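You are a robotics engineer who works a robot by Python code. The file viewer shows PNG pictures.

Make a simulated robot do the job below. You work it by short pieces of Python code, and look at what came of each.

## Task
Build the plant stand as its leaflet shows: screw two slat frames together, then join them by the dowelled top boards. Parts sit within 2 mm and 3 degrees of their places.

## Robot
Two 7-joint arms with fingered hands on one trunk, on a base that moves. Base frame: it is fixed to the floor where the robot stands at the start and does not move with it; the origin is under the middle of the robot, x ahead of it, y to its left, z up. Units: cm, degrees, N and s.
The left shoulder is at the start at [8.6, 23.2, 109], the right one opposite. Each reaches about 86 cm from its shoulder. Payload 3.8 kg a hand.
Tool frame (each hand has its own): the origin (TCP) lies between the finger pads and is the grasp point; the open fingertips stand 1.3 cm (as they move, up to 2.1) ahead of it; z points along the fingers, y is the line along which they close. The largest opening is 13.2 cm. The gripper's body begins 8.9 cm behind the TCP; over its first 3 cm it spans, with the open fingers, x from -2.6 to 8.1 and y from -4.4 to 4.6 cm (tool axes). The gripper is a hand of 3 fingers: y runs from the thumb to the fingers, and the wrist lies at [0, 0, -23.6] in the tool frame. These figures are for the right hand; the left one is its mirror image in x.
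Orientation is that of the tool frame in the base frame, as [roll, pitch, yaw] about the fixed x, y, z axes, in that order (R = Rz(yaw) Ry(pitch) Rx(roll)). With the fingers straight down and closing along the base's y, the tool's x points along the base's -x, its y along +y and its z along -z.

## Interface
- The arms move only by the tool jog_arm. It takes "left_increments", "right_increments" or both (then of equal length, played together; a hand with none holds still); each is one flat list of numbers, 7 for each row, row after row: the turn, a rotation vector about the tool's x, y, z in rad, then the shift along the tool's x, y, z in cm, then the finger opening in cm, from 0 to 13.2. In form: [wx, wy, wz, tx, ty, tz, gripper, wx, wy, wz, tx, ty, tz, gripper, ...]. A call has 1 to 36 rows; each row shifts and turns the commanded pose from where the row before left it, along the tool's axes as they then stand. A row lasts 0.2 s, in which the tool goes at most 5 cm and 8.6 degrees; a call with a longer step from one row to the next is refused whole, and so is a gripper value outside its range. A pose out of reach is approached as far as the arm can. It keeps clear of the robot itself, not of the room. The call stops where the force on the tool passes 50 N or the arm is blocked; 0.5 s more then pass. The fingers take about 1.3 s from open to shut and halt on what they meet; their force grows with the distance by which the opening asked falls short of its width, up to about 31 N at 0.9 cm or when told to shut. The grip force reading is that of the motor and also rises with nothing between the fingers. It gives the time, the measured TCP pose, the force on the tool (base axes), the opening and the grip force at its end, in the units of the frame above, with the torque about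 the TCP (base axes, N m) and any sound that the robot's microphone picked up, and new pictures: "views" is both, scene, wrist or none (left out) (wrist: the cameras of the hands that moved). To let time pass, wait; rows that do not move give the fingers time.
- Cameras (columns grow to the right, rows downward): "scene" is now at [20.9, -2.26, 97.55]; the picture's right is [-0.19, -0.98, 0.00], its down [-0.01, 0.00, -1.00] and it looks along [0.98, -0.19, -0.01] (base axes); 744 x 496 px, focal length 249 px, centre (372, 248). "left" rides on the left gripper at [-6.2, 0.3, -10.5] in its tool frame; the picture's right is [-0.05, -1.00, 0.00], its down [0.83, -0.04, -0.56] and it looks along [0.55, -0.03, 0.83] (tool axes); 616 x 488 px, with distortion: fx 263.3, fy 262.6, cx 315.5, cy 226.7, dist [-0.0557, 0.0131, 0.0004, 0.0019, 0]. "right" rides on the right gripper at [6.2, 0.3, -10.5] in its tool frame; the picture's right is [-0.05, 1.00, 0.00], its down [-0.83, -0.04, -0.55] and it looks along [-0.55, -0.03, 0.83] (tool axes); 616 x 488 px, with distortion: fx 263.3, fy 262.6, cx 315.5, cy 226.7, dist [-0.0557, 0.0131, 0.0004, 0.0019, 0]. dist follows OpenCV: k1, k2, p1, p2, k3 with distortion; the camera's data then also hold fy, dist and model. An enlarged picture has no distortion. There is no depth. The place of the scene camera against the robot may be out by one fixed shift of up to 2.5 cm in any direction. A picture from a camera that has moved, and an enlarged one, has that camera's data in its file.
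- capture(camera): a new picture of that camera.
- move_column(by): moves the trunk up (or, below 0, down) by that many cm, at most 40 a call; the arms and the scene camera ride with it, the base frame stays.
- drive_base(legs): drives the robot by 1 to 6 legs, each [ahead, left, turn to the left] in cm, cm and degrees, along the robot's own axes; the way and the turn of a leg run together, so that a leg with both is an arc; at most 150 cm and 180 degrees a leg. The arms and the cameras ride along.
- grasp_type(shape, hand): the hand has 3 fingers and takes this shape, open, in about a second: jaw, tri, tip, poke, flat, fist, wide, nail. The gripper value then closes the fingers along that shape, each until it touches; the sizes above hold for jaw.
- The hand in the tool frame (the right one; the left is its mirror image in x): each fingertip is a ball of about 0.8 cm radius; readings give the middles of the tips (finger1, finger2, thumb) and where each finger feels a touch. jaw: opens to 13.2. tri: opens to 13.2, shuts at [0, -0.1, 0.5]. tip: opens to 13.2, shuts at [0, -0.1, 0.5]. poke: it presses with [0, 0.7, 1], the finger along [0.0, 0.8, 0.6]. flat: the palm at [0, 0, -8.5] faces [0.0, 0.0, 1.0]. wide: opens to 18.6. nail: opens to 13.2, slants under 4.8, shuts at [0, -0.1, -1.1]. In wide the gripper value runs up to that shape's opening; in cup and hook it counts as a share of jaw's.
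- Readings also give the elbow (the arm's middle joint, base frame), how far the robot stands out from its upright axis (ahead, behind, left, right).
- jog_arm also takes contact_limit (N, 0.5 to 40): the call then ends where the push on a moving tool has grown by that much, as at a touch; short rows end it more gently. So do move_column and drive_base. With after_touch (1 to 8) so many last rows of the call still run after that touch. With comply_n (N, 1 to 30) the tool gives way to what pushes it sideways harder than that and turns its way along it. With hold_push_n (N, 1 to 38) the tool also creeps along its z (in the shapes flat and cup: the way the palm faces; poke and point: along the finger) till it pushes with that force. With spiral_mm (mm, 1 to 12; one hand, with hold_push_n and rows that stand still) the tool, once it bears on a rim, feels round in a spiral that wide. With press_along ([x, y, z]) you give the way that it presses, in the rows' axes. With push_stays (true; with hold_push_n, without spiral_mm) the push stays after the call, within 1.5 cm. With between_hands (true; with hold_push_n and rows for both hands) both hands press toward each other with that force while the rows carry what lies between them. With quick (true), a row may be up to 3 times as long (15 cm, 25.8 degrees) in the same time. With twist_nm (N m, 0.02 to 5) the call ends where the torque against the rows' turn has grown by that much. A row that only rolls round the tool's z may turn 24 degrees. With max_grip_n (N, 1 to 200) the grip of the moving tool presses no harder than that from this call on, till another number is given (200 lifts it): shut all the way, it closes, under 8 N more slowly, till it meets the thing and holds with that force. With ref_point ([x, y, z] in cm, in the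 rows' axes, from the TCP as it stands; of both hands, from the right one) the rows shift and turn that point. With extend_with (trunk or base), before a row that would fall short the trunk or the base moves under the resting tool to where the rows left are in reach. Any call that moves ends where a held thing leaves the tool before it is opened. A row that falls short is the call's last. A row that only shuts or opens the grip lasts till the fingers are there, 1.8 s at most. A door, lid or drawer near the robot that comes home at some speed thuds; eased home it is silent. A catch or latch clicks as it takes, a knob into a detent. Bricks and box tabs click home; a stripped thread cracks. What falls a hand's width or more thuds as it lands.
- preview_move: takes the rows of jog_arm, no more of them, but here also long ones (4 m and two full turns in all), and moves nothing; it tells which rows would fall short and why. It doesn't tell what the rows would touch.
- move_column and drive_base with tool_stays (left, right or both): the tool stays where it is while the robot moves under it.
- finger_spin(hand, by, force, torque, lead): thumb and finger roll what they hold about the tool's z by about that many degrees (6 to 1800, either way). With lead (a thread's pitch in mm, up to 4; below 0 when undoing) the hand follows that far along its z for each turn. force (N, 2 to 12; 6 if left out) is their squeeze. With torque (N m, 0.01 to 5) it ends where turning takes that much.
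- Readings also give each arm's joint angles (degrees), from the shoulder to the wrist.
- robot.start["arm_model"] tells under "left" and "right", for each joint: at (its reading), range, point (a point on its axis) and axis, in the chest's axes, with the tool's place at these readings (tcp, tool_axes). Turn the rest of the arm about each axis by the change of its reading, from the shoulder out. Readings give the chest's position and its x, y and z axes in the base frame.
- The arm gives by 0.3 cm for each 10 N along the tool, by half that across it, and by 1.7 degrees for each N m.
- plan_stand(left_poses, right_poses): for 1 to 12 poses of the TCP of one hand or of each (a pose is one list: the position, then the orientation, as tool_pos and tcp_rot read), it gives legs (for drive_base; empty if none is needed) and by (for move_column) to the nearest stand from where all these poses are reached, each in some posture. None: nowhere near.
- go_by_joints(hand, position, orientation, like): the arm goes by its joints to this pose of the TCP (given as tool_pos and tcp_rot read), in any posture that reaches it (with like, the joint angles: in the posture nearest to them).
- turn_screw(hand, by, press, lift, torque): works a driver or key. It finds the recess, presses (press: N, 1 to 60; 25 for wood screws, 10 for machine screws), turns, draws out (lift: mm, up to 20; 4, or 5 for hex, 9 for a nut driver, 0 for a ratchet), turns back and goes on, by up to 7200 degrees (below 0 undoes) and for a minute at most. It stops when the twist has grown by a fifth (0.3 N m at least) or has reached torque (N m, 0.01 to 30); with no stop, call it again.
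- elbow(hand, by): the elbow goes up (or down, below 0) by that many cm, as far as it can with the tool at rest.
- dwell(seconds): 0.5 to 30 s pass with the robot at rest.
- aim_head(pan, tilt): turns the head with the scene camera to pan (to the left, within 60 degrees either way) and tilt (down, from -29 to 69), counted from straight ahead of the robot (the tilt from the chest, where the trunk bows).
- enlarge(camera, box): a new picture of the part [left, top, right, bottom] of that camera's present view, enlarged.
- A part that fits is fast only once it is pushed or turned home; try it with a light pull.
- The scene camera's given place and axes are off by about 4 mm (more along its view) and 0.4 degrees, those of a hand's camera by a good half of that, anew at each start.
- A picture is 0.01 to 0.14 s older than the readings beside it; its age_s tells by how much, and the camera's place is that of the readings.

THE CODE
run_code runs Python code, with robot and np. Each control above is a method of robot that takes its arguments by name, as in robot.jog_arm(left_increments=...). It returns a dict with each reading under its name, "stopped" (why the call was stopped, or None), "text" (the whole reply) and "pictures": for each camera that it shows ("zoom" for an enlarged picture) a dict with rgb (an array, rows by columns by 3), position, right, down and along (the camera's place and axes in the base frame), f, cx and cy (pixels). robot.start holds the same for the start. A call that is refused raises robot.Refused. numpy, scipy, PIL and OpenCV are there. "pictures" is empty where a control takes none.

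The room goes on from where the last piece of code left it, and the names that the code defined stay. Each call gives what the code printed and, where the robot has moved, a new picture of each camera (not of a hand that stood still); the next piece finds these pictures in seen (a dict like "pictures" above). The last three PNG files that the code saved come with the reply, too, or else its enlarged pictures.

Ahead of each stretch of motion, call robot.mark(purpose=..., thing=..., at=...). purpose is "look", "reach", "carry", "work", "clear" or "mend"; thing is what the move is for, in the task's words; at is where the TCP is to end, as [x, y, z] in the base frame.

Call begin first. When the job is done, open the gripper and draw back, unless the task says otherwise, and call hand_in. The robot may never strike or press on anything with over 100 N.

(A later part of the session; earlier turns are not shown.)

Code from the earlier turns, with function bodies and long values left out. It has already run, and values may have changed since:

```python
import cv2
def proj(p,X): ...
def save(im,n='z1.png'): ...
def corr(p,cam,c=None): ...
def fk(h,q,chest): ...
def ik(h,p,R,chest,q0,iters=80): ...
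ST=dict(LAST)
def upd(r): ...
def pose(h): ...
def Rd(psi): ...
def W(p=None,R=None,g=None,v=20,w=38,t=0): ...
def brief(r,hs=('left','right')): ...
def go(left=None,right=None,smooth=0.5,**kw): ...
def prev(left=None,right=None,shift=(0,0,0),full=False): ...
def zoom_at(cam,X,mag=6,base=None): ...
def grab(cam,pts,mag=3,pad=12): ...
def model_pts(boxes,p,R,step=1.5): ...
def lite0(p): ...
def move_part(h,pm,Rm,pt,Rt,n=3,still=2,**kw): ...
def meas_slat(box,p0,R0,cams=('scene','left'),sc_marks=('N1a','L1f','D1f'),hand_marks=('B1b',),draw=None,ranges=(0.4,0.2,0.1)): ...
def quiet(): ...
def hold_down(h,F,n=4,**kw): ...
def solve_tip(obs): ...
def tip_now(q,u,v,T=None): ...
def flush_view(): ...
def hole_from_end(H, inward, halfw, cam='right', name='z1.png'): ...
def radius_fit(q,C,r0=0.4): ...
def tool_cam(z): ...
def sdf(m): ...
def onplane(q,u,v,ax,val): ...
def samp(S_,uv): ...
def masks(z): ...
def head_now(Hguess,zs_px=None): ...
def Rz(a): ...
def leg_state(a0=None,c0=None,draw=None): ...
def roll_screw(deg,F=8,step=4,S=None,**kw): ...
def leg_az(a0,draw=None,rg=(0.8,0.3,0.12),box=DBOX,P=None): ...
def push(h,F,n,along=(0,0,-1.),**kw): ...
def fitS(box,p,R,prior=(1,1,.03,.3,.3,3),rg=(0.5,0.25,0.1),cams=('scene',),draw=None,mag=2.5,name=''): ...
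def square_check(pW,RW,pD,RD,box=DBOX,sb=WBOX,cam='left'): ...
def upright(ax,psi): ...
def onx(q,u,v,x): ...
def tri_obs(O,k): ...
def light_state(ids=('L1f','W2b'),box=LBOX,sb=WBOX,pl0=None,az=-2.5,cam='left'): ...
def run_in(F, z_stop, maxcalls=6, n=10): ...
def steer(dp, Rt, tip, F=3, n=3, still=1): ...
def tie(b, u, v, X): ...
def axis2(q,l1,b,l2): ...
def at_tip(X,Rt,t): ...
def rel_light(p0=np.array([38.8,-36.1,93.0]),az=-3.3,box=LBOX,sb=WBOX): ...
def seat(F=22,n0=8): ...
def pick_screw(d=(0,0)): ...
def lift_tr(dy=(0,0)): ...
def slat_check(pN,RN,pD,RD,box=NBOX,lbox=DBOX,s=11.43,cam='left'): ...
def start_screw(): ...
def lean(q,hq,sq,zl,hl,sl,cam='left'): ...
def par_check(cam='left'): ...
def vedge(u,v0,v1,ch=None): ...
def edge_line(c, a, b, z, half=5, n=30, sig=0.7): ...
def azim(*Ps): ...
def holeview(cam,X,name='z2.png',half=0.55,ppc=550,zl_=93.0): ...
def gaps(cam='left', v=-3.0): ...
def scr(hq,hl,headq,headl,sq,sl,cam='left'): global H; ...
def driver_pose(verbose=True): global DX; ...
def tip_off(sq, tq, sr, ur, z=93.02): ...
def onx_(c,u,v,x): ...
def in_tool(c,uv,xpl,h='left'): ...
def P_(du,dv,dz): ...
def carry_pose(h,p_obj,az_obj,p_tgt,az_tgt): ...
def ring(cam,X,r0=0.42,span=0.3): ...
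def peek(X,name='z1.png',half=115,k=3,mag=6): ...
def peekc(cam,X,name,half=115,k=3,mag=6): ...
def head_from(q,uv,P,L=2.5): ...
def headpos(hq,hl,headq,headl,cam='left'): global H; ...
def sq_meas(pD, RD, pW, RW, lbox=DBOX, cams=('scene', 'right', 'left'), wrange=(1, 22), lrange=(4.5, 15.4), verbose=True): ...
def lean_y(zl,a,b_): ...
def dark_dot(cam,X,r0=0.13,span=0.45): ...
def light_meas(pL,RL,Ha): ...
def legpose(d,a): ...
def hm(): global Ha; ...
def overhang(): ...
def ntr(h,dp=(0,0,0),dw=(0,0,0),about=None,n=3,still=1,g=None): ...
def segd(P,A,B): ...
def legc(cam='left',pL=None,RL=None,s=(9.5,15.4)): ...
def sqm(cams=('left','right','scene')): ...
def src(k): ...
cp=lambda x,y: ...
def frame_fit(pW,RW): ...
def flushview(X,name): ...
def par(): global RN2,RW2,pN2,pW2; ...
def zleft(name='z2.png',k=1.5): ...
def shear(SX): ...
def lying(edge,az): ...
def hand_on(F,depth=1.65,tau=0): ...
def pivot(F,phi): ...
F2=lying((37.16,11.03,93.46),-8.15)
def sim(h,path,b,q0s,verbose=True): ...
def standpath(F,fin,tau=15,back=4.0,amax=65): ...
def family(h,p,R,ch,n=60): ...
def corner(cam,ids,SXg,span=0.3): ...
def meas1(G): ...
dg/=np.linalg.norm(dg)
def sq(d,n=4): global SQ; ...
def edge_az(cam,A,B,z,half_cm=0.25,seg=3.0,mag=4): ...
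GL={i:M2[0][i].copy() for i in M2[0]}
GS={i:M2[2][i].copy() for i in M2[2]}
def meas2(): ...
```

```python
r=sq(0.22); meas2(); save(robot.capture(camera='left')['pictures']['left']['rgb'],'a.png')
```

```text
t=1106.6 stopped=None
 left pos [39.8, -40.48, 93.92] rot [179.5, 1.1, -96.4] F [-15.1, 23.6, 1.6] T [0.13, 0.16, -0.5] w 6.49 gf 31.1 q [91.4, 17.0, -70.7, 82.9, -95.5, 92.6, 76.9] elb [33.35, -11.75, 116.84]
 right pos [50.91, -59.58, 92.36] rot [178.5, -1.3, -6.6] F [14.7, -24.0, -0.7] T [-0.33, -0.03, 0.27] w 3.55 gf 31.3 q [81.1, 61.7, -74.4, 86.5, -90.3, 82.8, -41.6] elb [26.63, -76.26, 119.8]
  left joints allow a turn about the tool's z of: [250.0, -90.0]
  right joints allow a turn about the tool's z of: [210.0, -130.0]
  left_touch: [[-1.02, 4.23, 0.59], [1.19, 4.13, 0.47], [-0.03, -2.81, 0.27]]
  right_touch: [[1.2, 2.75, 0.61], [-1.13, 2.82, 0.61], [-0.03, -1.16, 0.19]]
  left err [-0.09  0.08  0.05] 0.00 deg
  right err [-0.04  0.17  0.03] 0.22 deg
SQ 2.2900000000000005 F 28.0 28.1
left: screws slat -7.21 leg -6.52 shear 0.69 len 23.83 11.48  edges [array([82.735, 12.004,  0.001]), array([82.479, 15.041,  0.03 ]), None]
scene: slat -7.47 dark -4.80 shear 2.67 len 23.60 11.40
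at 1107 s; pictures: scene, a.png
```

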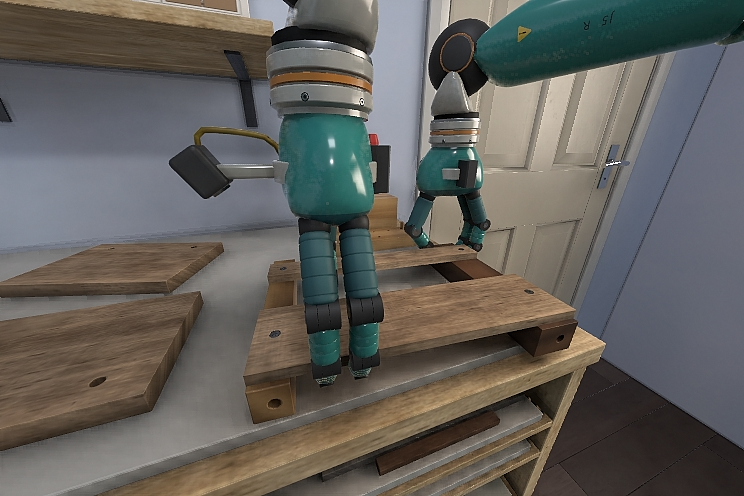

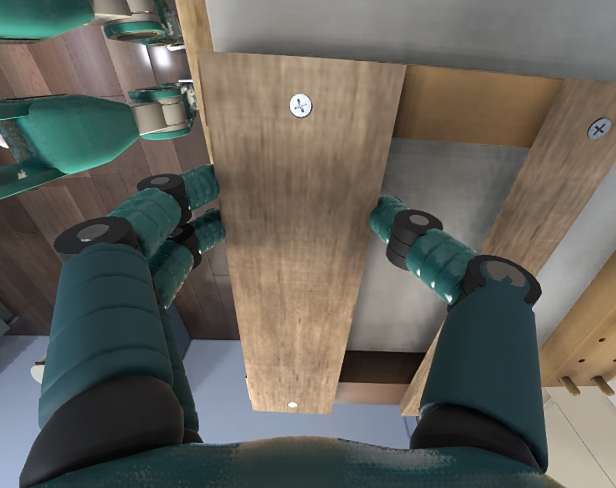

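```python
for G,cam in((GL,'left'),(GS,'scene')):
    for i in G: G[i]=ring(cam,G[i]+[0,0.1,0],span=0.6)[0]
meas2(); meas2(); print(GL,GS)
ims=[ring('scene',GS[i],span=0.1)[2] for i in(0,1,2)]; save(np.hstack([im[148:348,272:472] for im in ims]),'a.png')
```

```text
left: screws slat -7.21 leg -6.60 shear 0.61 len 23.51 11.48  edges [array([82.746, 12.005,  0.001]), array([82.478, 15.039,  0.03 ]), array([-10.529,   2.047,   0.005])]
scene: slat -7.24 dark -6.59 shear 0.64 len 23.58 11.40
left: screws slat -7.21 leg -6.56 shear 0.65 len 23.51 11.48  edges [array([82.748, 12.005,  0.001]), array([82.478, 15.039,  0.03 ]), None]
scene: slat -7.24 dark -6.63 shear 0.61 len 23.57 11.40
{0: array([ 36.505, -59.279,  93.92 ]), 1: array([ 39.456, -35.956,  93.92 ]), 3: array([ 50.862, -37.268,  93.92 ])} {0: array([ 36.801, -59.189,  93.92 ]), 1: array([ 39.772, -35.802,  93.92 ]), 2: array([ 48.127, -60.506,  93.92 ])}
at 1107 s; pictures: a.png
```

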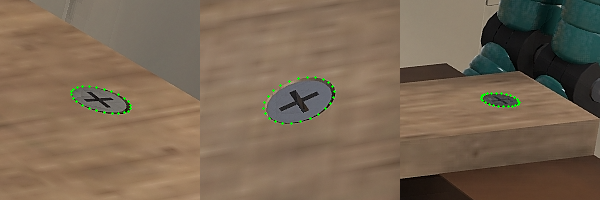

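```python
r=sq(-1.6,n=6)
for G,cam in((GL,'left'),(GS,'scene')):
    for i in G: G[i]=ring(cam,G[i],span=0.6)[0]
meas2(); meas2(); print(GL,GS)
ims=[ring('scene',GS[i],span=0.1)[2] for i in(0,1,2)]; save(np.hstack([im[148:348,272:472] for im in ims]),'a.png')
```

```text
t=1108.5 stopped=None
 left pos [39.55, -40.06, 93.79] rot [-179.6, 0.0, -95.7] F [0.8, -1.9, -0.2] T [0.02, 0.1, -0.04] w 6.33 gf 31.0 q [90.7, 18.8, -70.5, 86.3, -95.9, 91.7, 79.1] elb [33.83, -10.62, 116.9]
 right pos [51.33, -59.62, 92.31] rot [179.7, -0.4, -6.1] F [-1.0, 0.9, -0.8] T [-0.13, -0.05, 0.04] w 3.54 gf 31.0 q [80.8, 61.5, -74.0, 84.8, -88.9, 82.6, -43.7] elb [26.67, -76.41, 119.69]
  left joints allow a turn about the tool's z of: [250.0, -90.0]
  right joints allow a turn about the tool's z of: [210.0, -120.0]
  left_touch: [[-1.14, 3.78, 0.51], [1.21, 3.9, 0.49], [-0.03, -3.1, 0.33]]
  right_touch: [[1.11, 2.35, 0.46], [-1.23, 2.36, 0.57], [-0.01, -1.55, 0.32]]
  left err [ 0.553 -0.964 -0.13 ] 1.58 deg
  right err [-0.383  1.344 -0.05 ] 1.59 deg
SQ 0.6900000000000004 F -2.0 -1.3
left: screws slat -6.29 leg -5.88 shear 0.41 len 23.46 11.47  edges [array([83.663, 11.994,  0.001]), array([83.099, 12.039,  0.039]), None]
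scene: slat -6.56 dark -5.95 shear 0.61 len 23.59 11.40
left: screws slat -6.29 leg -5.88 shear 0.41 len 23.46 11.47  edges [array([83.663, 11.994,  0.001]), array([83.099, 12.04 ,  0.039]), None]
scene: slat -6.56 dark -5.95 shear 0.61 len 23.59 11.40
{0: array([ 36.827, -58.957,  93.92 ]), 1: array([ 39.396, -35.634,  93.92 ]), 3: array([ 50.81, -36.81,  93.92])} {0: array([ 37.011, -58.927,  93.92 ]), 1: array([ 39.704, -35.494,  93.92 ]), 2: array([ 48.351, -60.108,  93.92 ])}
at 1109 s; pictures: scene, left, a.png
```

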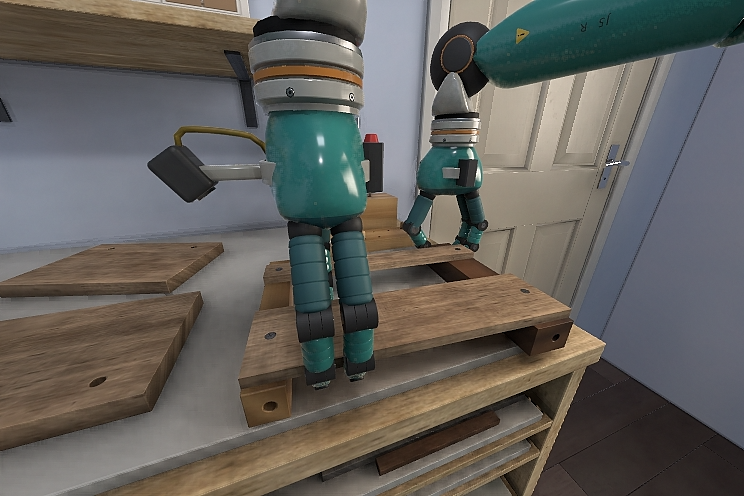

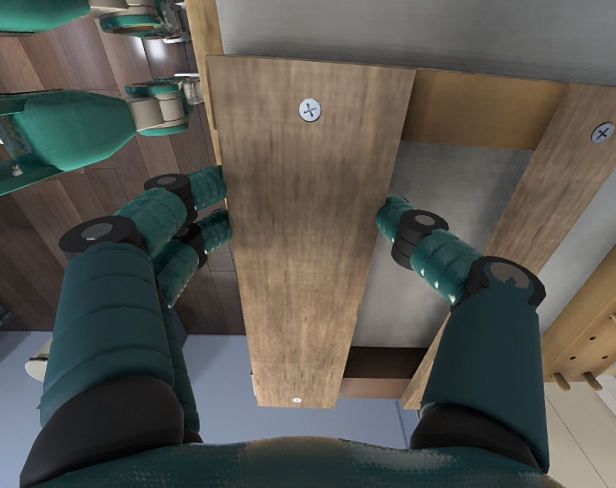

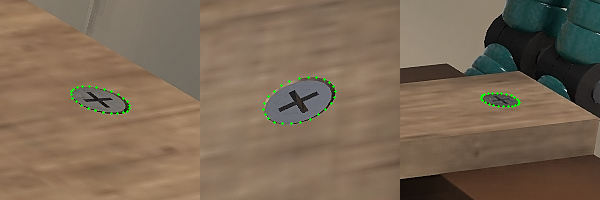

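```python
r=upd(robot.dwell(seconds=2.0)); brief(r)
meas2(); meas2(); print(GL,GS)
Q={i:ring('right',np.array(GS[i]),span=0.45)[0] for i in(0,2)}; print(Q, np.degrees(np.arctan2(*(Q[2]-Q[0])[[1,0]])))
```

```text
t=1110.5 stopped=None
 left pos [39.57, -40.04, 93.79] rot [-179.6, 0.0, -95.7] F [1.4, -2.7, 0.1] T [0.01, 0.06, -0.09] w 6.33 gf 31.3 q [90.7, 18.8, -70.5, 86.3, -96.0, 91.7, 79.1] elb [33.83, -10.62, 116.9]
 right pos [51.34, -59.63, 92.3] rot [179.7, -0.4, -6.1] F [-1.7, 1.8, -0.4] T [-0.13, 0.01, 0.08] w 3.54 gf 30.9 q [80.8, 61.5, -74.0, 84.8, -88.9, 82.6, -43.6] elb [26.67, -76.41, 119.69]
  left_touch: [[-1.03, 3.86, 0.49], [1.24, 3.91, 0.47], [-0.07, -3.16, 0.23]]
  right_touch: [[1.24, 2.34, 0.49], [-1.17, 2.38, 0.63], [0.02, -1.69, 0.33]]
left: screws slat -6.35 leg -5.92 shear 0.43 len 23.48 11.47  edges [array([83.6  , 11.997,  0.001]), array([83.005, 12.042,  0.039]), None]
scene: slat -6.59 dark -5.99 shear 0.60 len 23.59 11.39
left: screws slat -6.38 leg -5.93 shear 0.45 len 23.48 11.46  edges [array([83.592, 11.998,  0.001]), array([83.393, 14.803,  0.052]), None]
scene: slat -6.59 dark -6.03 shear 0.56 len 23.59 11.39
{0: array([ 36.835, -58.957,  93.92 ]), 1: array([ 39.442, -35.626,  93.92 ]), 3: array([ 50.84, -36.81,  93.92])} {0: array([ 37.027, -58.905,  93.92 ]), 1: array([ 39.734, -35.472,  93.92 ]), 2: array([ 48.351, -60.102,  93.92 ])}
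{0: array([ 37.185, -58.943,  93.92 ]), 2: array([ 48.493, -60.154,  93.92 ])} -6.113090251837768
at 1111 s; pictures: scene, 5055_zoom.png, 5057_zoom.png, 5059_zoom.png
```

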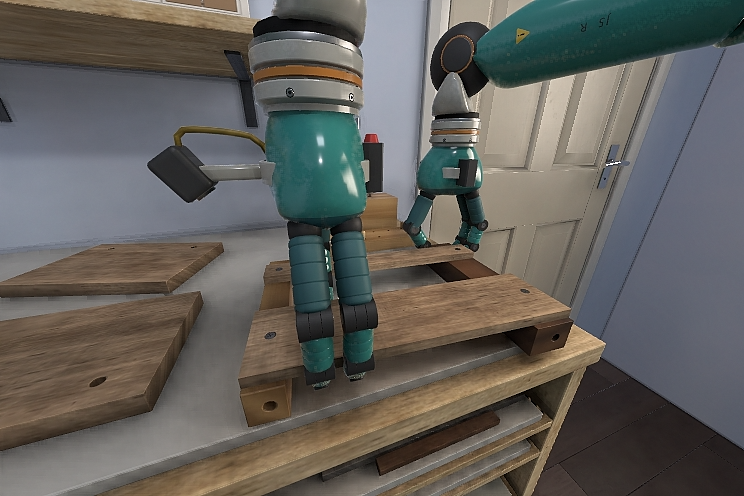

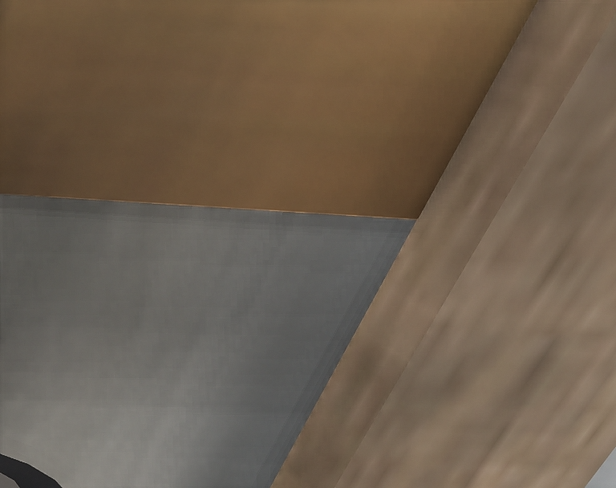

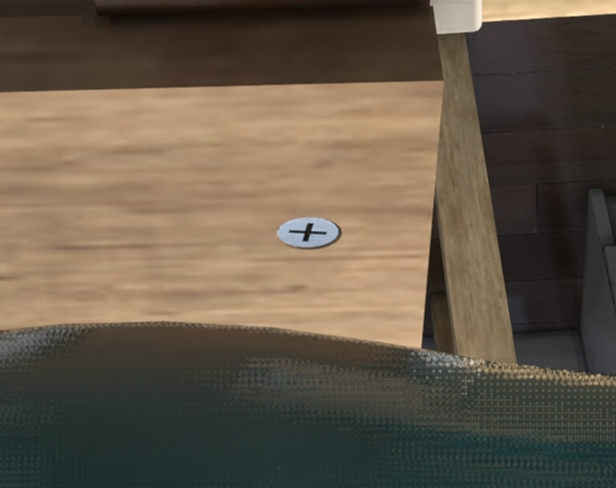

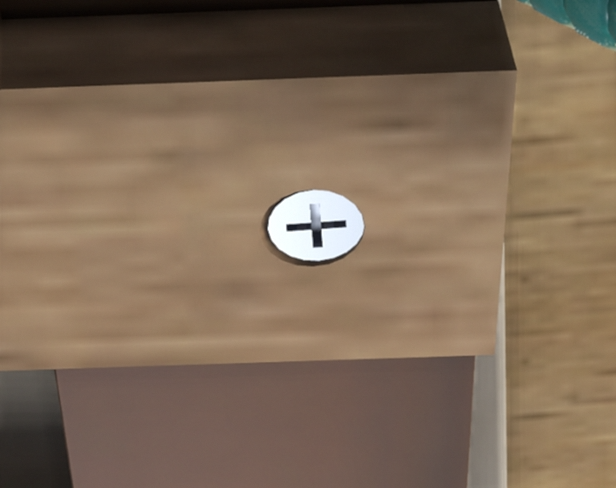

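```python
robot.mark(purpose='mend',thing='first slat frame (squaring it)',at=(pose('right')[0]-0.5*dg).round(1).tolist())
r=sq(-0.75,n=4)
for G,cam in((GL,'left'),(GS,'scene')):
    for i in G: G[i]=ring(cam,G[i],span=0.45)[0]
meas2(); meas2(); save(robot.capture(camera='left')['pictures']['left']['rgb'],'a.png')
```

```text
t=1112.0 stopped=None
 left pos [39.24, -39.73, 93.9] rot [-179.4, -0.4, -95.4] F [7.0, -13.2, -0.4] T [0.0, 0.05, -0.05] w 6.32 gf 30.9 q [90.4, 19.6, -70.5, 87.8, -96.2, 91.4, 79.8] elb [33.91, -10.25, 117.03]
 right pos [51.36, -59.87, 92.36] rot [-179.7, -0.2, -5.8] F [-8.4, 11.2, 2.9] T [-0.01, 0.04, 0.01] w 3.55 gf 31.3 q [80.6, 61.5, -73.8, 84.0, -88.4, 82.5, -44.8] elb [26.67, -76.41, 119.69]
  left joints allow a turn about the tool's z of: [250.0, -100.0]
  right joints allow a turn about the tool's z of: [210.0, -120.0]
  left_touch: [[-1.1, 3.59, 0.45], [1.2, 3.59, 0.5], [-0.05, -3.47, 0.28]]
  right_touch: [[1.21, 2.13, 0.44], [-1.07, 2.13, 0.47], [0.03, -1.95, 0.29]]
  left err [ 0.046 -0.339  0.11 ] 0.54 deg
  right err [-0.356  0.409  0.06 ] 0.70 deg
SQ -0.05999999999999961 F -14.9 -13.9
left: screws slat -6.29 leg -5.93 shear 0.36 len 23.17 11.29  edges [array([83.674, 11.989,  0.001]), array([83.113, 14.41 ,  0.047]), None]
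scene: slat -6.35 dark -5.99 shear 0.36 len 23.59 11.40
left: screws slat -6.29 leg -5.93 shear 0.36 len 23.17 11.29  edges [array([83.681, 11.988,  0.004]), array([83.114, 14.41 ,  0.047]), None]
scene: slat -6.33 dark -5.99 shear 0.35 len 23.58 11.40
at 1112 s; pictures: scene, a.png
```

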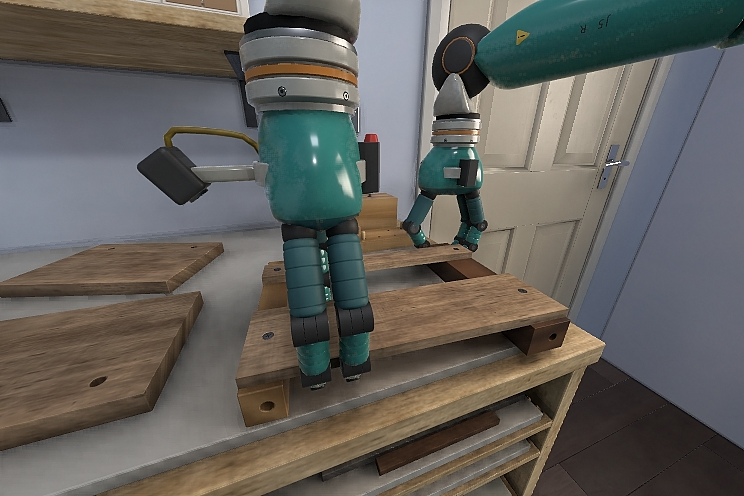

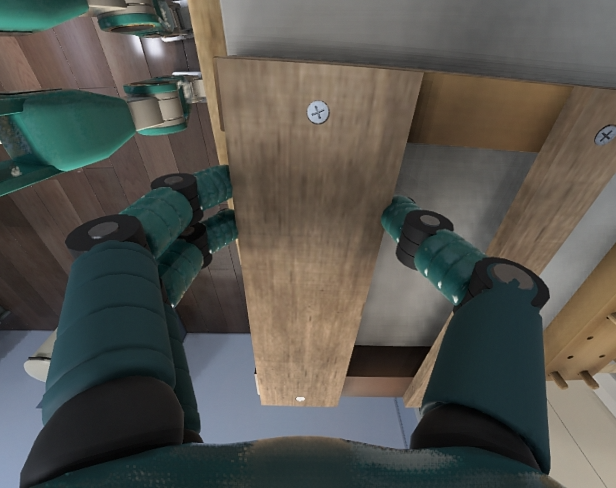

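```python
r=upd(robot.dwell(seconds=2.5)); brief(r)
meas2(); meas2(); save(robot.capture(camera='left')['pictures']['left']['rgb'],'a.png')
```

```text
t=1114.5 stopped=None
 left pos [39.23, -39.71, 93.9] rot [-179.4, -0.4, -95.4] F [7.3, -11.7, -0.2] T [-0.01, 0.06, -0.02] w 6.32 gf 31.2 q [90.4, 19.6, -70.5, 87.8, -96.2, 91.4, 79.8] elb [33.91, -10.25, 117.03]
 right pos [51.37, -59.87, 92.36] rot [-179.7, -0.2, -5.9] F [-7.6, 11.0, 2.1] T [-0.03, 0.04, -0.01] w 3.55 gf 30.9 q [80.6, 61.5, -73.8, 83.9, -88.4, 82.5, -44.8] elb [26.67, -76.41, 119.69]
  left_touch: [[-1.09, 3.64, 0.51], [1.2, 3.53, 0.56], [-0.05, -3.35, 0.28]]
  right_touch: [[1.2, 2.09, 0.47], [-1.1, 2.02, 0.49], [0.03, -1.9, 0.31]]
left: screws slat -6.20 leg -6.13 shear 0.07 len 23.16 11.29  edges [array([83.743, 11.987,  0.001]), array([83.203, 14.412,  0.045]), None]
scene: slat -6.28 dark -6.11 shear 0.17 len 23.59 11.40
left: screws slat -6.20 leg -6.04 shear 0.15 len 23.16 11.30  edges [array([83.754, 11.989,  0.001]), array([83.212, 14.413,  0.046]), array([-6.438,  2.909,  0.005])]
scene: slat -6.28 dark -6.11 shear 0.17 len 23.59 11.40
at 1115 s; pictures: scene, a.png
```

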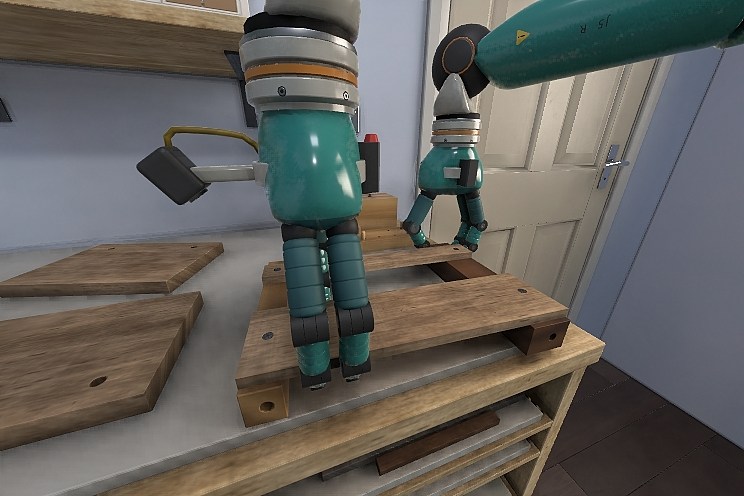

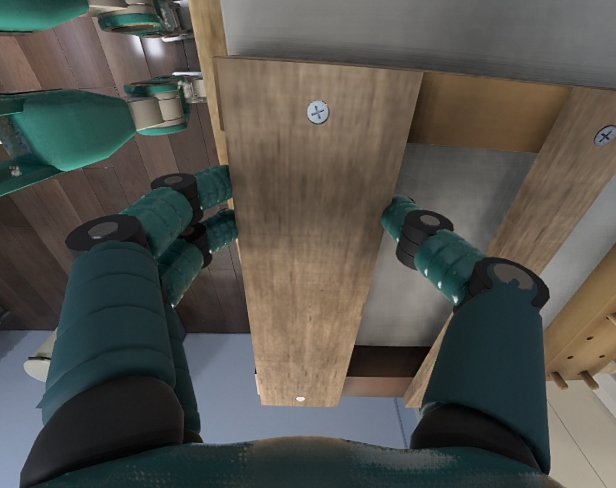

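```python
r=upd(robot.dwell(seconds=2.0))
r=sq(0.82,n=4)
for G,cam in((GL,'left'),(GS,'scene')):
    for i in G: G[i]=ring(cam,G[i],span=0.45)[0]
meas2(); meas2(); save(robot.capture(camera='left')['pictures']['left']['rgb'],'a.png'); print(GS,GL)
```

```text
t=1118.0 stopped=None
 left pos [39.52, -39.91, 93.93] rot [-179.8, 0.1, -95.5] F [-1.9, 2.4, 0.1] T [0.07, 0.13, -0.06] w 6.41 gf 31.1 q [90.8, 18.8, -70.6, 86.2, -95.8, 91.9, 79.1] elb [33.51, -10.76, 117.11]
 right pos [51.39, -59.67, 92.37] rot [179.3, -0.5, -6.2] F [2.1, -1.2, 3.0] T [-0.32, -0.01, 0.06] w 3.54 gf 31.0 q [80.9, 61.3, -74.1, 84.6, -89.3, 82.8, -43.5] elb [26.66, -76.08, 119.94]
  left joints allow a turn about the tool's z of: [250.0, -90.0]
  right joints allow a turn about the tool's z of: [210.0, -120.0]
  left_touch: [[-1.1, 3.7, 0.64], [1.15, 3.71, 0.45], [-0.01, -3.26, 0.26]]
  right_touch: [[1.16, 2.24, 0.62], [-1.12, 2.35, 0.59], [0.02, -1.69, 0.16]]
  left err [-0.121  0.509  0.02 ] 0.65 deg
  right err [ 0.431 -0.509  0.01 ] 1.06 deg
SQ 0.7600000000000003 F 3.0 2.1
left: screws slat -6.30 leg -6.10 shear 0.21 len 23.54 11.56  edges [array([83.603, 11.995,  0.001]), array([83.053, 12.042,  0.041]), None]
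scene: slat -6.60 dark -6.15 shear 0.46 len 23.60 11.40
left: screws slat -6.30 leg -6.10 shear 0.21 len 23.55 11.56  edges [array([83.606, 11.995,  0.001]), array([83.053, 12.042,  0.041]), array([-7.821,  2.925,  0.005])]
scene: slat -6.60 dark -6.15 shear 0.46 len 23.60 11.40
{0: array([ 37.141, -58.859,  93.92 ]), 1: array([ 39.854, -35.418,  93.92 ]), 2: array([ 48.479, -60.08 ,  93.92 ])} {0: array([ 36.917, -58.929,  93.92 ]), 1: array([ 39.502, -35.522,  93.92 ]), 3: array([ 50.996, -36.75 ,  93.92 ])}
at 1118 s; pictures: scene, a.png
```

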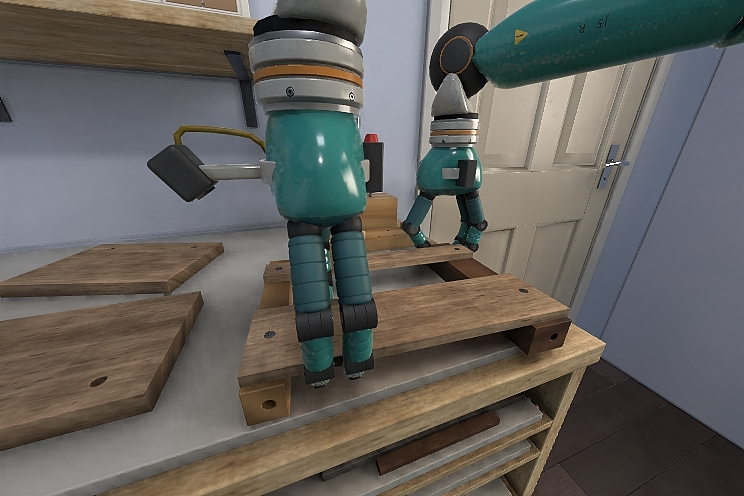

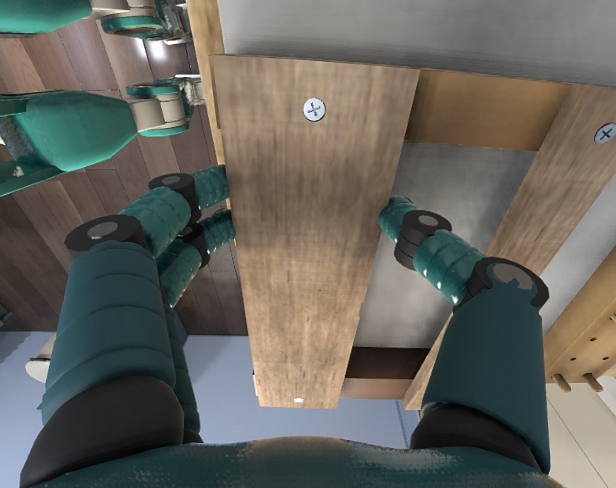

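```python
r=sq(-0.82,n=4); r=upd(robot.dwell(seconds=1.5)); r=sq(0.68,n=4)
for G,cam in((GL,'left'),(GS,'scene')):
    for i in G: G[i]=ring(cam,G[i],span=0.45)[0]
meas2(); meas2(); save(robot.capture(camera='left')['pictures']['left']['rgb'],'a.png'); print(GS,GL)
```

```text
t=1119.5 stopped=None
 left pos [39.32, -39.7, 94.02] rot [-179.6, -0.3, -95.4] F [6.6, -10.5, 0.1] T [0.04, 0.14, 0.01] w 6.35 gf 31.2 q [90.5, 19.5, -70.4, 87.5, -95.9, 91.5, 79.7] elb [33.89, -10.42, 116.75]
 right pos [51.37, -59.73, 92.23] rot [180.0, -0.2, -6.1] F [-6.2, 9.8, 1.5] T [-0.23, 0.04, 0.0] w 3.57 gf 30.4 q [80.8, 61.1, -73.9, 83.8, -88.7, 82.9, -44.5] elb [26.86, -76.27, 119.71]
  left joints allow a turn about the tool's z of: [250.0, -100.0]
  right joints allow a turn about the tool's z of: [210.0, -120.0]
  left_touch: [[-1.07, 3.59, 0.5], [1.26, 3.7, 0.54], [0.0, -3.45, 0.34]]
  right_touch: [[1.22, 2.19, 0.62], [-1.07, 2.27, 0.63], [-0.02, -1.81, 0.16]]
  left err [ 0.211 -0.499  0.09 ] 0.46 deg
  right err [-0.431  0.649 -0.14 ] 0.77 deg
SQ -0.05999999999999961 F -12.4 -11.6
t=1122.5 stopped=None
 left pos [39.49, -39.9, 93.83] rot [-179.8, -0.1, -95.8] F [-0.7, 0.9, -0.4] T [0.05, 0.11, -0.12] w 6.39 gf 30.9 q [90.6, 19.0, -70.6, 86.5, -95.8, 91.7, 79.1] elb [33.95, -10.53, 116.94]
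 right pos [51.31, -59.75, 92.22] rot [179.4, -0.6, -6.3] F [2.3, -1.0, 2.9] T [-0.32, -0.02, 0.03] w 3.55 gf 31.0 q [80.8, 61.3, -74.0, 84.6, -89.3, 82.8, -43.5] elb [26.75, -76.35, 119.71]
  left joints allow a turn about the tool's z of: [250.0, -90.0]
  right joints allow a turn about the tool's z of: [210.0, -120.0]
  left_touch: [[-1.09, 3.67, 0.43], [1.24, 3.74, 0.47], [-0.02, -3.28, 0.37]]
  right_touch: [[1.23, 2.32, 0.65], [-1.04, 2.29, 0.62], [-0.03, -1.67, 0.22]]
  left err [-0.151  0.378 -0.18 ] 0.58 deg
  right err [ 0.281 -0.608 -0.01 ] 0.75 deg
SQ 0.6200000000000004 F 1.1 2.0
left: screws slat -6.40 leg -6.38 shear 0.02 len 23.52 11.52  edges [array([83.514, 11.997,  0.001]), array([82.915, 12.047,  0.041]), array([-6.482,  2.89 ,  0.006])]
scene: slat -6.46 dark -6.37 shear 0.09 len 23.58 11.40
left: screws slat -6.40 leg -6.34 shear 0.07 len 23.50 11.52  edges [array([83.52 , 11.998,  0.001]), array([82.921, 12.046,  0.041]), None]
scene: slat -6.46 dark -6.37 shear 0.09 len 23.58 11.40
{0: array([ 37.149, -58.777,  93.92 ]), 1: array([ 39.802, -35.342,  93.92 ]), 2: array([ 48.479, -60.042,  93.92 ])} {0: array([ 36.835, -58.801,  93.92 ]), 1: array([ 39.456, -35.448,  93.92 ]), 3: array([ 50.906, -36.72 ,  93.92 ])}
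at 1123 s; pictures: scene, a.png
```

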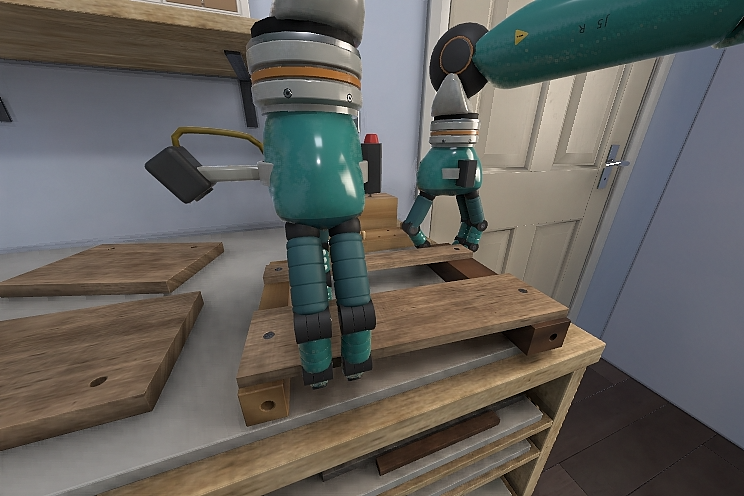

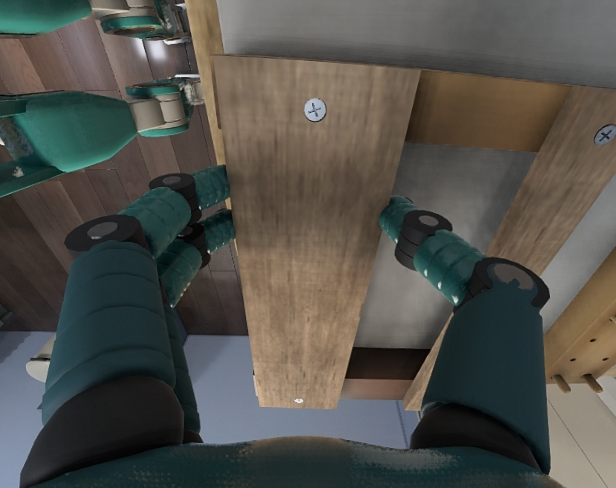

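```python
ch=(np.array(ST['chest position']),np.array(ST['chest axes']).T)
qL=np.array(ST['left_joint angles'])
pa=standpath(F2,(np.array([55.96,9.5,108.5]),Rd(270)),back=3.9)
qs,E,_=ik('left',np.array([40,-36,103.]),Rd(264),ch,qL); print(qs.round(0),E)
for like in ([-15,21,31,126,-115,44,-31],[-25,40,20,126,-125,28,-10]):
  for end in (pa[0][0]+[-1,0.15,3.0],):
    qe,E,pts=ik('left',end,pa[0][1],ch,like); print('end',qe.round(0),E,pts[3].round(0))
    for a in np.linspace(0,1,9):
        q=qs+(qe-qs)*a; p,R,pts,_=fk('left',q,ch); print('  %.2f tcp'%a,p.round(1),'z',R[:,2].round(2),'elb',pts[3].round(0),'wr',pts[5].round(0))
```

```text
[ 96.  27. -64.  91. -88.  99.  78.] 0.0005899951139375838
end [ -24.   22.   37.  133. -108.   46.  -31.] 0.018639784880837975 [-15.   5.  92.]
  0.00 tcp [ 40. -36. 103.] z [-0. -0. -1.] elb [ 34.  -7. 122.] wr [ 40. -36. 127.]
  0.12 tcp [ 37.5 -39.5 101.2] z [-0.13 -0.32 -0.94] elb [ 33.  -5. 114.] wr [ 41. -32. 123.]
  0.25 tcp [ 37.1 -40.8 101.7] z [-0.18 -0.61 -0.77] elb [ 30.  -2. 106.] wr [ 41. -26. 120.]
  0.38 tcp [ 39.  -38.9 102.7] z [-0.09 -0.83 -0.55] elb [26.  0. 99.] wr [ 41. -19. 116.]
  0.50 tcp [ 42.2 -33.4 102.8] z [ 0.12 -0.93 -0.35] elb [19.  2. 94.] wr [ 39. -11. 111.]
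  0.62 tcp [ 44.8 -24.4 101.3] z [ 0.4  -0.89 -0.22] elb [11.  4. 90.] wr [ 35.  -3. 107.]
  0.75 tcp [ 44.8 -12.8  98.8] z [ 0.67 -0.72 -0.18] elb [ 3.  5. 89.] wr [ 29.   4. 103.]
  0.88 tcp [41.  -0.2 96.5] z [ 0.87 -0.45 -0.21] elb [-6.  6. 89.] wr [ 21.  10. 101.]
  1.00 tcp [33.9 11.5 96.5] z [ 0.96 -0.14 -0.26] elb [-15.   5.  92.] wr [ 11.  15. 103.]
end [ -37.   44.   26.  132. -113.   20.  -13.] 0.007139244744802088 [-19.  14. 102.]
  0.00 tcp [ 40. -36. 103.] z [-0. -0. -1.] elb [ 34.  -7. 122.] wr [ 40. -36. 127.]
  0.12 tcp [ 39.1 -38.3  99.7] z [-0.11 -0.34 -0.93] elb [ 33.  -3. 113.] wr [ 42. -30. 122.]
  0.25 tcp [ 40.  -38.2  98.3] z [-0.1  -0.63 -0.77] elb [ 29.   1. 106.] wr [ 42. -23. 116.]
  0.38 tcp [ 42.5 -34.8  97.3] z [ 0.04 -0.82 -0.58] elb [23.  5. 99.] wr [ 41. -16. 111.]
  0.50 tcp [ 45.  -27.9  95.9] z [ 0.29 -0.86 -0.42] elb [16.  8. 95.] wr [ 38.  -8. 106.]
  0.62 tcp [ 45.8 -18.1  94. ] z [ 0.55 -0.77 -0.34] elb [ 7. 11. 93.] wr [ 33.  -0. 102.]
  0.75 tcp [44.  -7.  92.7] z [ 0.76 -0.57 -0.3 ] elb [-3. 13. 94.] wr [ 26.   7. 100.]
  0.88 tcp [39.6  3.5 93.4] z [ 0.9  -0.34 -0.29] elb [-11.  14.  97.] wr [ 18.  12. 100.]
  1.00 tcp [33.9 11.5 96.5] z [ 0.96 -0.14 -0.26] elb [-19.  14. 102.] wr [ 11.  15. 103.]
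at 1123 s; pictures: none, as the robot has not moved
```

```python
qe,E,pts=ik('left',pa[0][0]+[0,0,7.0],pa[0][1],ch,[-24,22,37,133,-108,46,-31]); print(qe.round(0),E,pts[3])
pth=[fk('left',qs+(qe-qs)*a,ch)[:2] for a in np.linspace(0,1,9)]
for p,R in pth: print(p.round(1),R[:,2].round(2))
wl=[W(p,R) for p,R in pth]+[W(p,R) for p,R in pa]
prev(left=wl)
```

```text
[ -20.   26.   40.  136. -111.   50.  -21.] 0.003367383530281958 [-13.235   7.736  92.656]
[ 40. -36. 103.] [-0. -0. -1.]
[ 37.8 -39.1 101.7] [-0.11 -0.31 -0.94]
[ 37.8 -40.  102.4] [-0.14 -0.6  -0.79]
[ 39.9 -37.6 103.6] [-0.05 -0.81 -0.59]
[ 43.  -31.8 103.9] [ 0.16 -0.9  -0.4 ]
[ 45.2 -22.7 102.9] [ 0.43 -0.86 -0.27]
[ 45.  -11.3 101.1] [ 0.68 -0.7  -0.22]
[41.4  0.6 99.8] [ 0.87 -0.44 -0.23]
[ 34.9  11.3 100.5] [ 0.96 -0.14 -0.26]
every row is in reach
left fingertips at the last pose, as now bent (base frame): [[51.6, 10.7, 108.1], [51.7, 8.3, 108.1], [59.8, 9.6, 108.3]]
at 1123 s; pictures: scene
```

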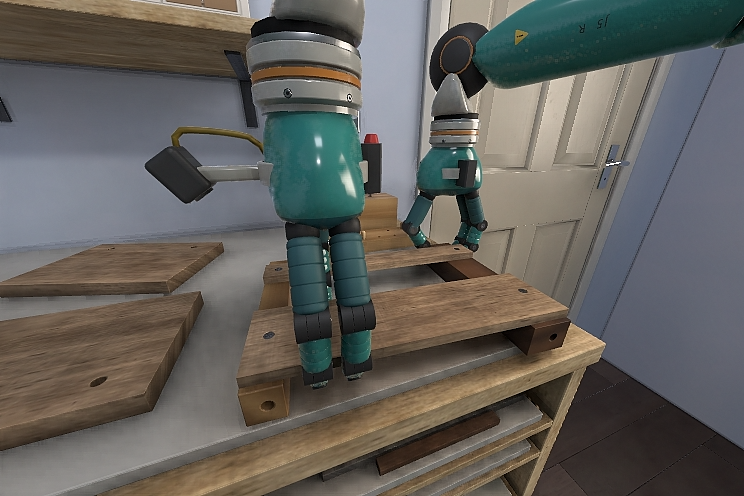

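```python
pl,Rl=pose('left'); pr,Rr=pose('right')
pre=pa[0][0]+[-0.3,0,3.0]
wl=[W(pl,Rl,9.0,t=0.6),W(pl+[0.1,0,4.5],Rl,9.0,v=12),W([41,-37,102.5],pth[2][1],5.0),W(pth[4][0],pth[4][1],2.6),W(*pth[5],2.6,v=25),W(*pth[6],2.6,v=25),W(*pth[7],2.6,v=25),W(pre+[0,0,1.5],pa[0][1],2.6,v=20),W(pre,pa[0][1],2.6,v=8)]
wr=[W(pr,Rr,6.0,t=0.6),W(pr+[0,0,4.5],Rr,6.0,v=12),W([50,-57,103],Rd(280),2.6,w=35)]
r=prev(left=wl+[W(p,R) for p,R in pa],right=wr)
if 'every row' in r['text']:
    robot.mark(purpose='reach',thing='second slat frame',at=pa[1][0].round(1).tolist())
    r=go(left=wl,right=wr)
    r=upd(robot.aim_head(pan=55,tilt=22)); save(r['pictures']['scene']['rgb'],'a.png')
```

```text
every row is in reach
left fingertips at the last pose, as now bent (base frame): [[51.6, 10.7, 108.1], [51.7, 8.3, 108.1], [59.7, 9.5, 108.3]]
right fingertips at the last pose, as now bent (base frame): [[47.5, -58.8, 102.5], [47.1, -56.4, 102.5], [52.3, -56.7, 102.9]]
t=1130.4 stopped=None
 left pos [34.36, 11.27, 96.6] rot [-104.9, 0.0, -97.9] F [0.0, -0.4, -0.2] T [0.0, 0.01, 0.0] w 2.64 gf 0.1 q [-39.3, 51.6, 23.2, 131.9, -129.7, 12.9, 7.0] elb [-17.97, 16.68, 105.44]
 right pos [50.12, -57.07, 103.12] rot [179.8, 0.7, -79.8] F [0.2, 0.1, 0.0] T [-0.02, 0.0, 0.01] w 2.62 gf 0.1 q [91.4, 63.2, -72.1, 86.6, -80.9, 92.4, 33.2] elb [26.64, -75.4, 124.9]
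  left joints allow a turn about the tool's z of: [210.0, -210.0]
  right joints allow a turn about the tool's z of: [140.0, -200.0]
  left err [-0.273 -0.079  0.14 ] 0.27 deg
  right err [ 0.12 -0.07  0.12] 0.76 deg
at 1132 s; pictures: scene, right, left, a.png
```

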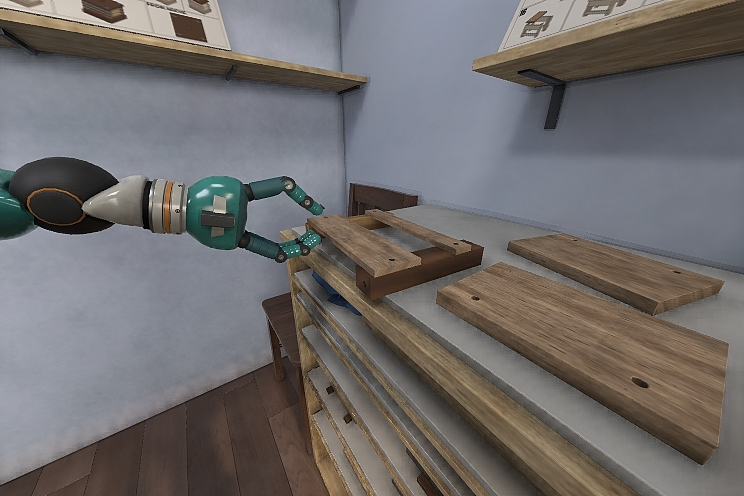

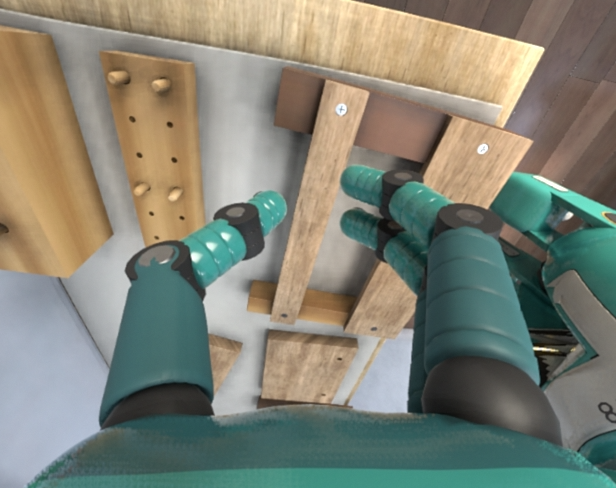

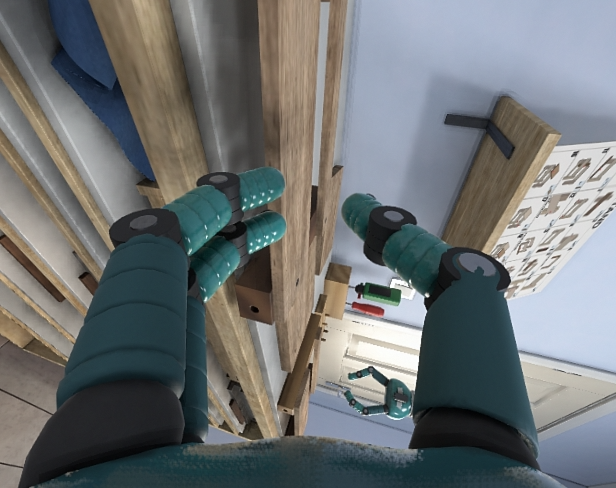

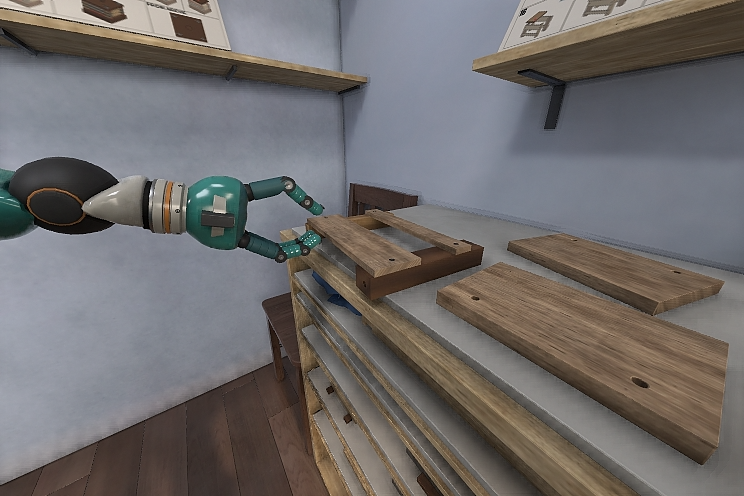

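```python
def overlay(cam,segs,name,X=None,mag=None):
    if mag: z=zoom_at(cam,X,mag=mag)
    else: z=robot.capture(camera=cam)['pictures'][cam]
    c=corr(z,cam); im=z['rgb'].copy()
    for a,b in segs:
        P=np.linspace(a,b,25); ok=(P-c['position'])@c['along']>1
        for u,v in proj(c,P[ok]): 
            if 0<u<2000 and 0<v<2000: cv2.circle(im,(int(round(u)),int(round(v))),1,(0,255,0),-1)
    if name: save(im,name)
    return im
o,RF=F2
segs=[(o+RF@[-13.35,s,0],o+RF@[13.35,s,0]) for s in(-.46,.46)]
overlay('left',segs,'a.png',o,2); overlay('scene',segs,'b.png',o,4)
pa=standpath(F2,(np.array([55.96,9.5,108.5]),Rd(270)),back=3.9)
prev(left=[W(p,R) for p,R in pa]+[W([55.96,9.5,107.75]),W([55.96,9.5,113])])
```

```text
every row is in reach
left fingertips at the last pose, as now bent (base frame): [[54.1, 10.7, 112.4], [54.1, 8.3, 112.4], [58.4, 9.5, 112.5]]
at 1132 s; pictures: scene, a.png, b.png
```

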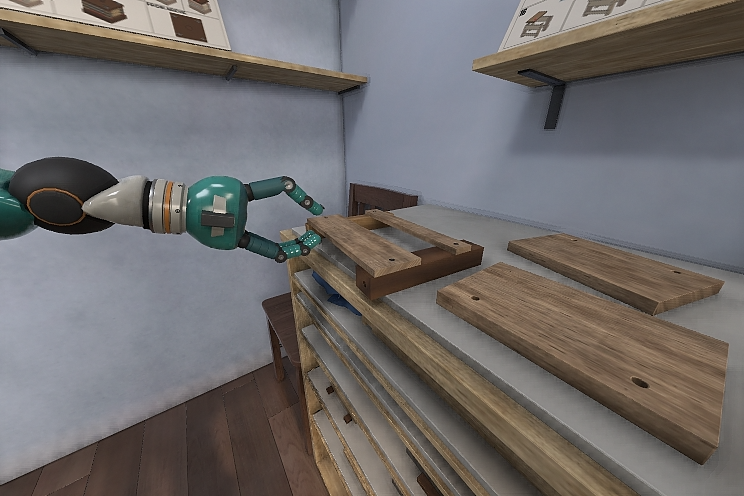

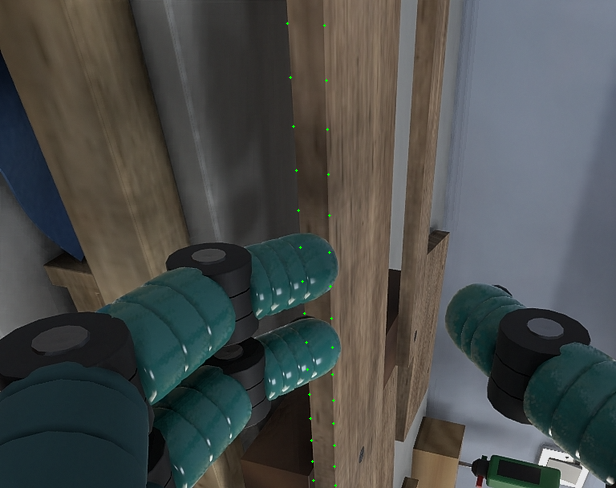

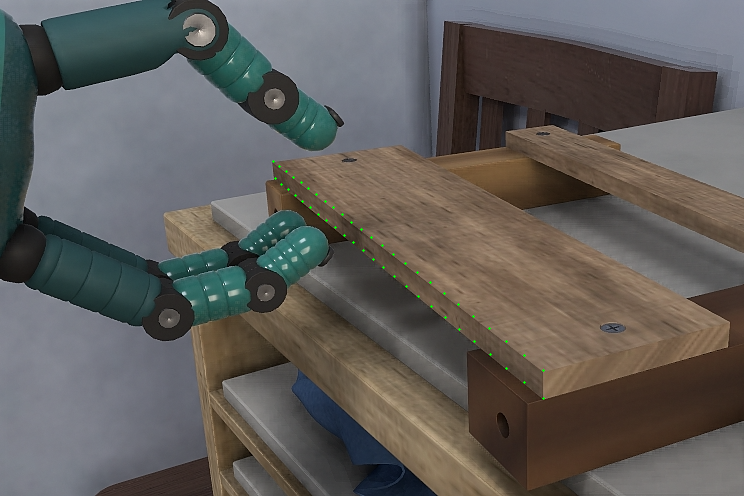

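```python
Pg,Rg=pa[1]; Pg=Pg+[0,0,0.14]
r=go(left=[W(pa[0][0]+[0,0,0.2],Rg,2.6,v=6),W(Pg+[0.1,0,0],Rg,2.6,v=5)],smooth=0.4,contact_limit=6)
q=peek(Pg,'a.png',half=200,k=2,mag=4)
```

```text
t=1135.9 stopped=stopped in row 9 (left hand): the force on the tool changed by as much as was asked; the commanded pose now lies on the row's line, as far along as the tool got
 left pos [38.87, 10.82, 93.86] rot [-105.0, 0.0, -97.9] F [-1.2, 0.8, 1.6] T [0.04, 0.12, -0.01] w 2.57 gf 0.0 q [-27.7, 50.5, 15.2, 125.1, -135.9, 15.5, 8.9] elb [-13.77, 16.81, 101.4]
  left joints allow a turn about the tool's z of: [210.0, -220.0]
  stopped in row 9 (left hand): the force on the tool changed by as much as was asked; the commanded pose now lies on the row's line, as far along as the tool got
  left_touch: [[-1.22, 3.91, -0.24], -, -]
  left err [-0.023  0.024  0.26 ] 0.25 deg
at 1136 s; pictures: scene, left, a.png
```

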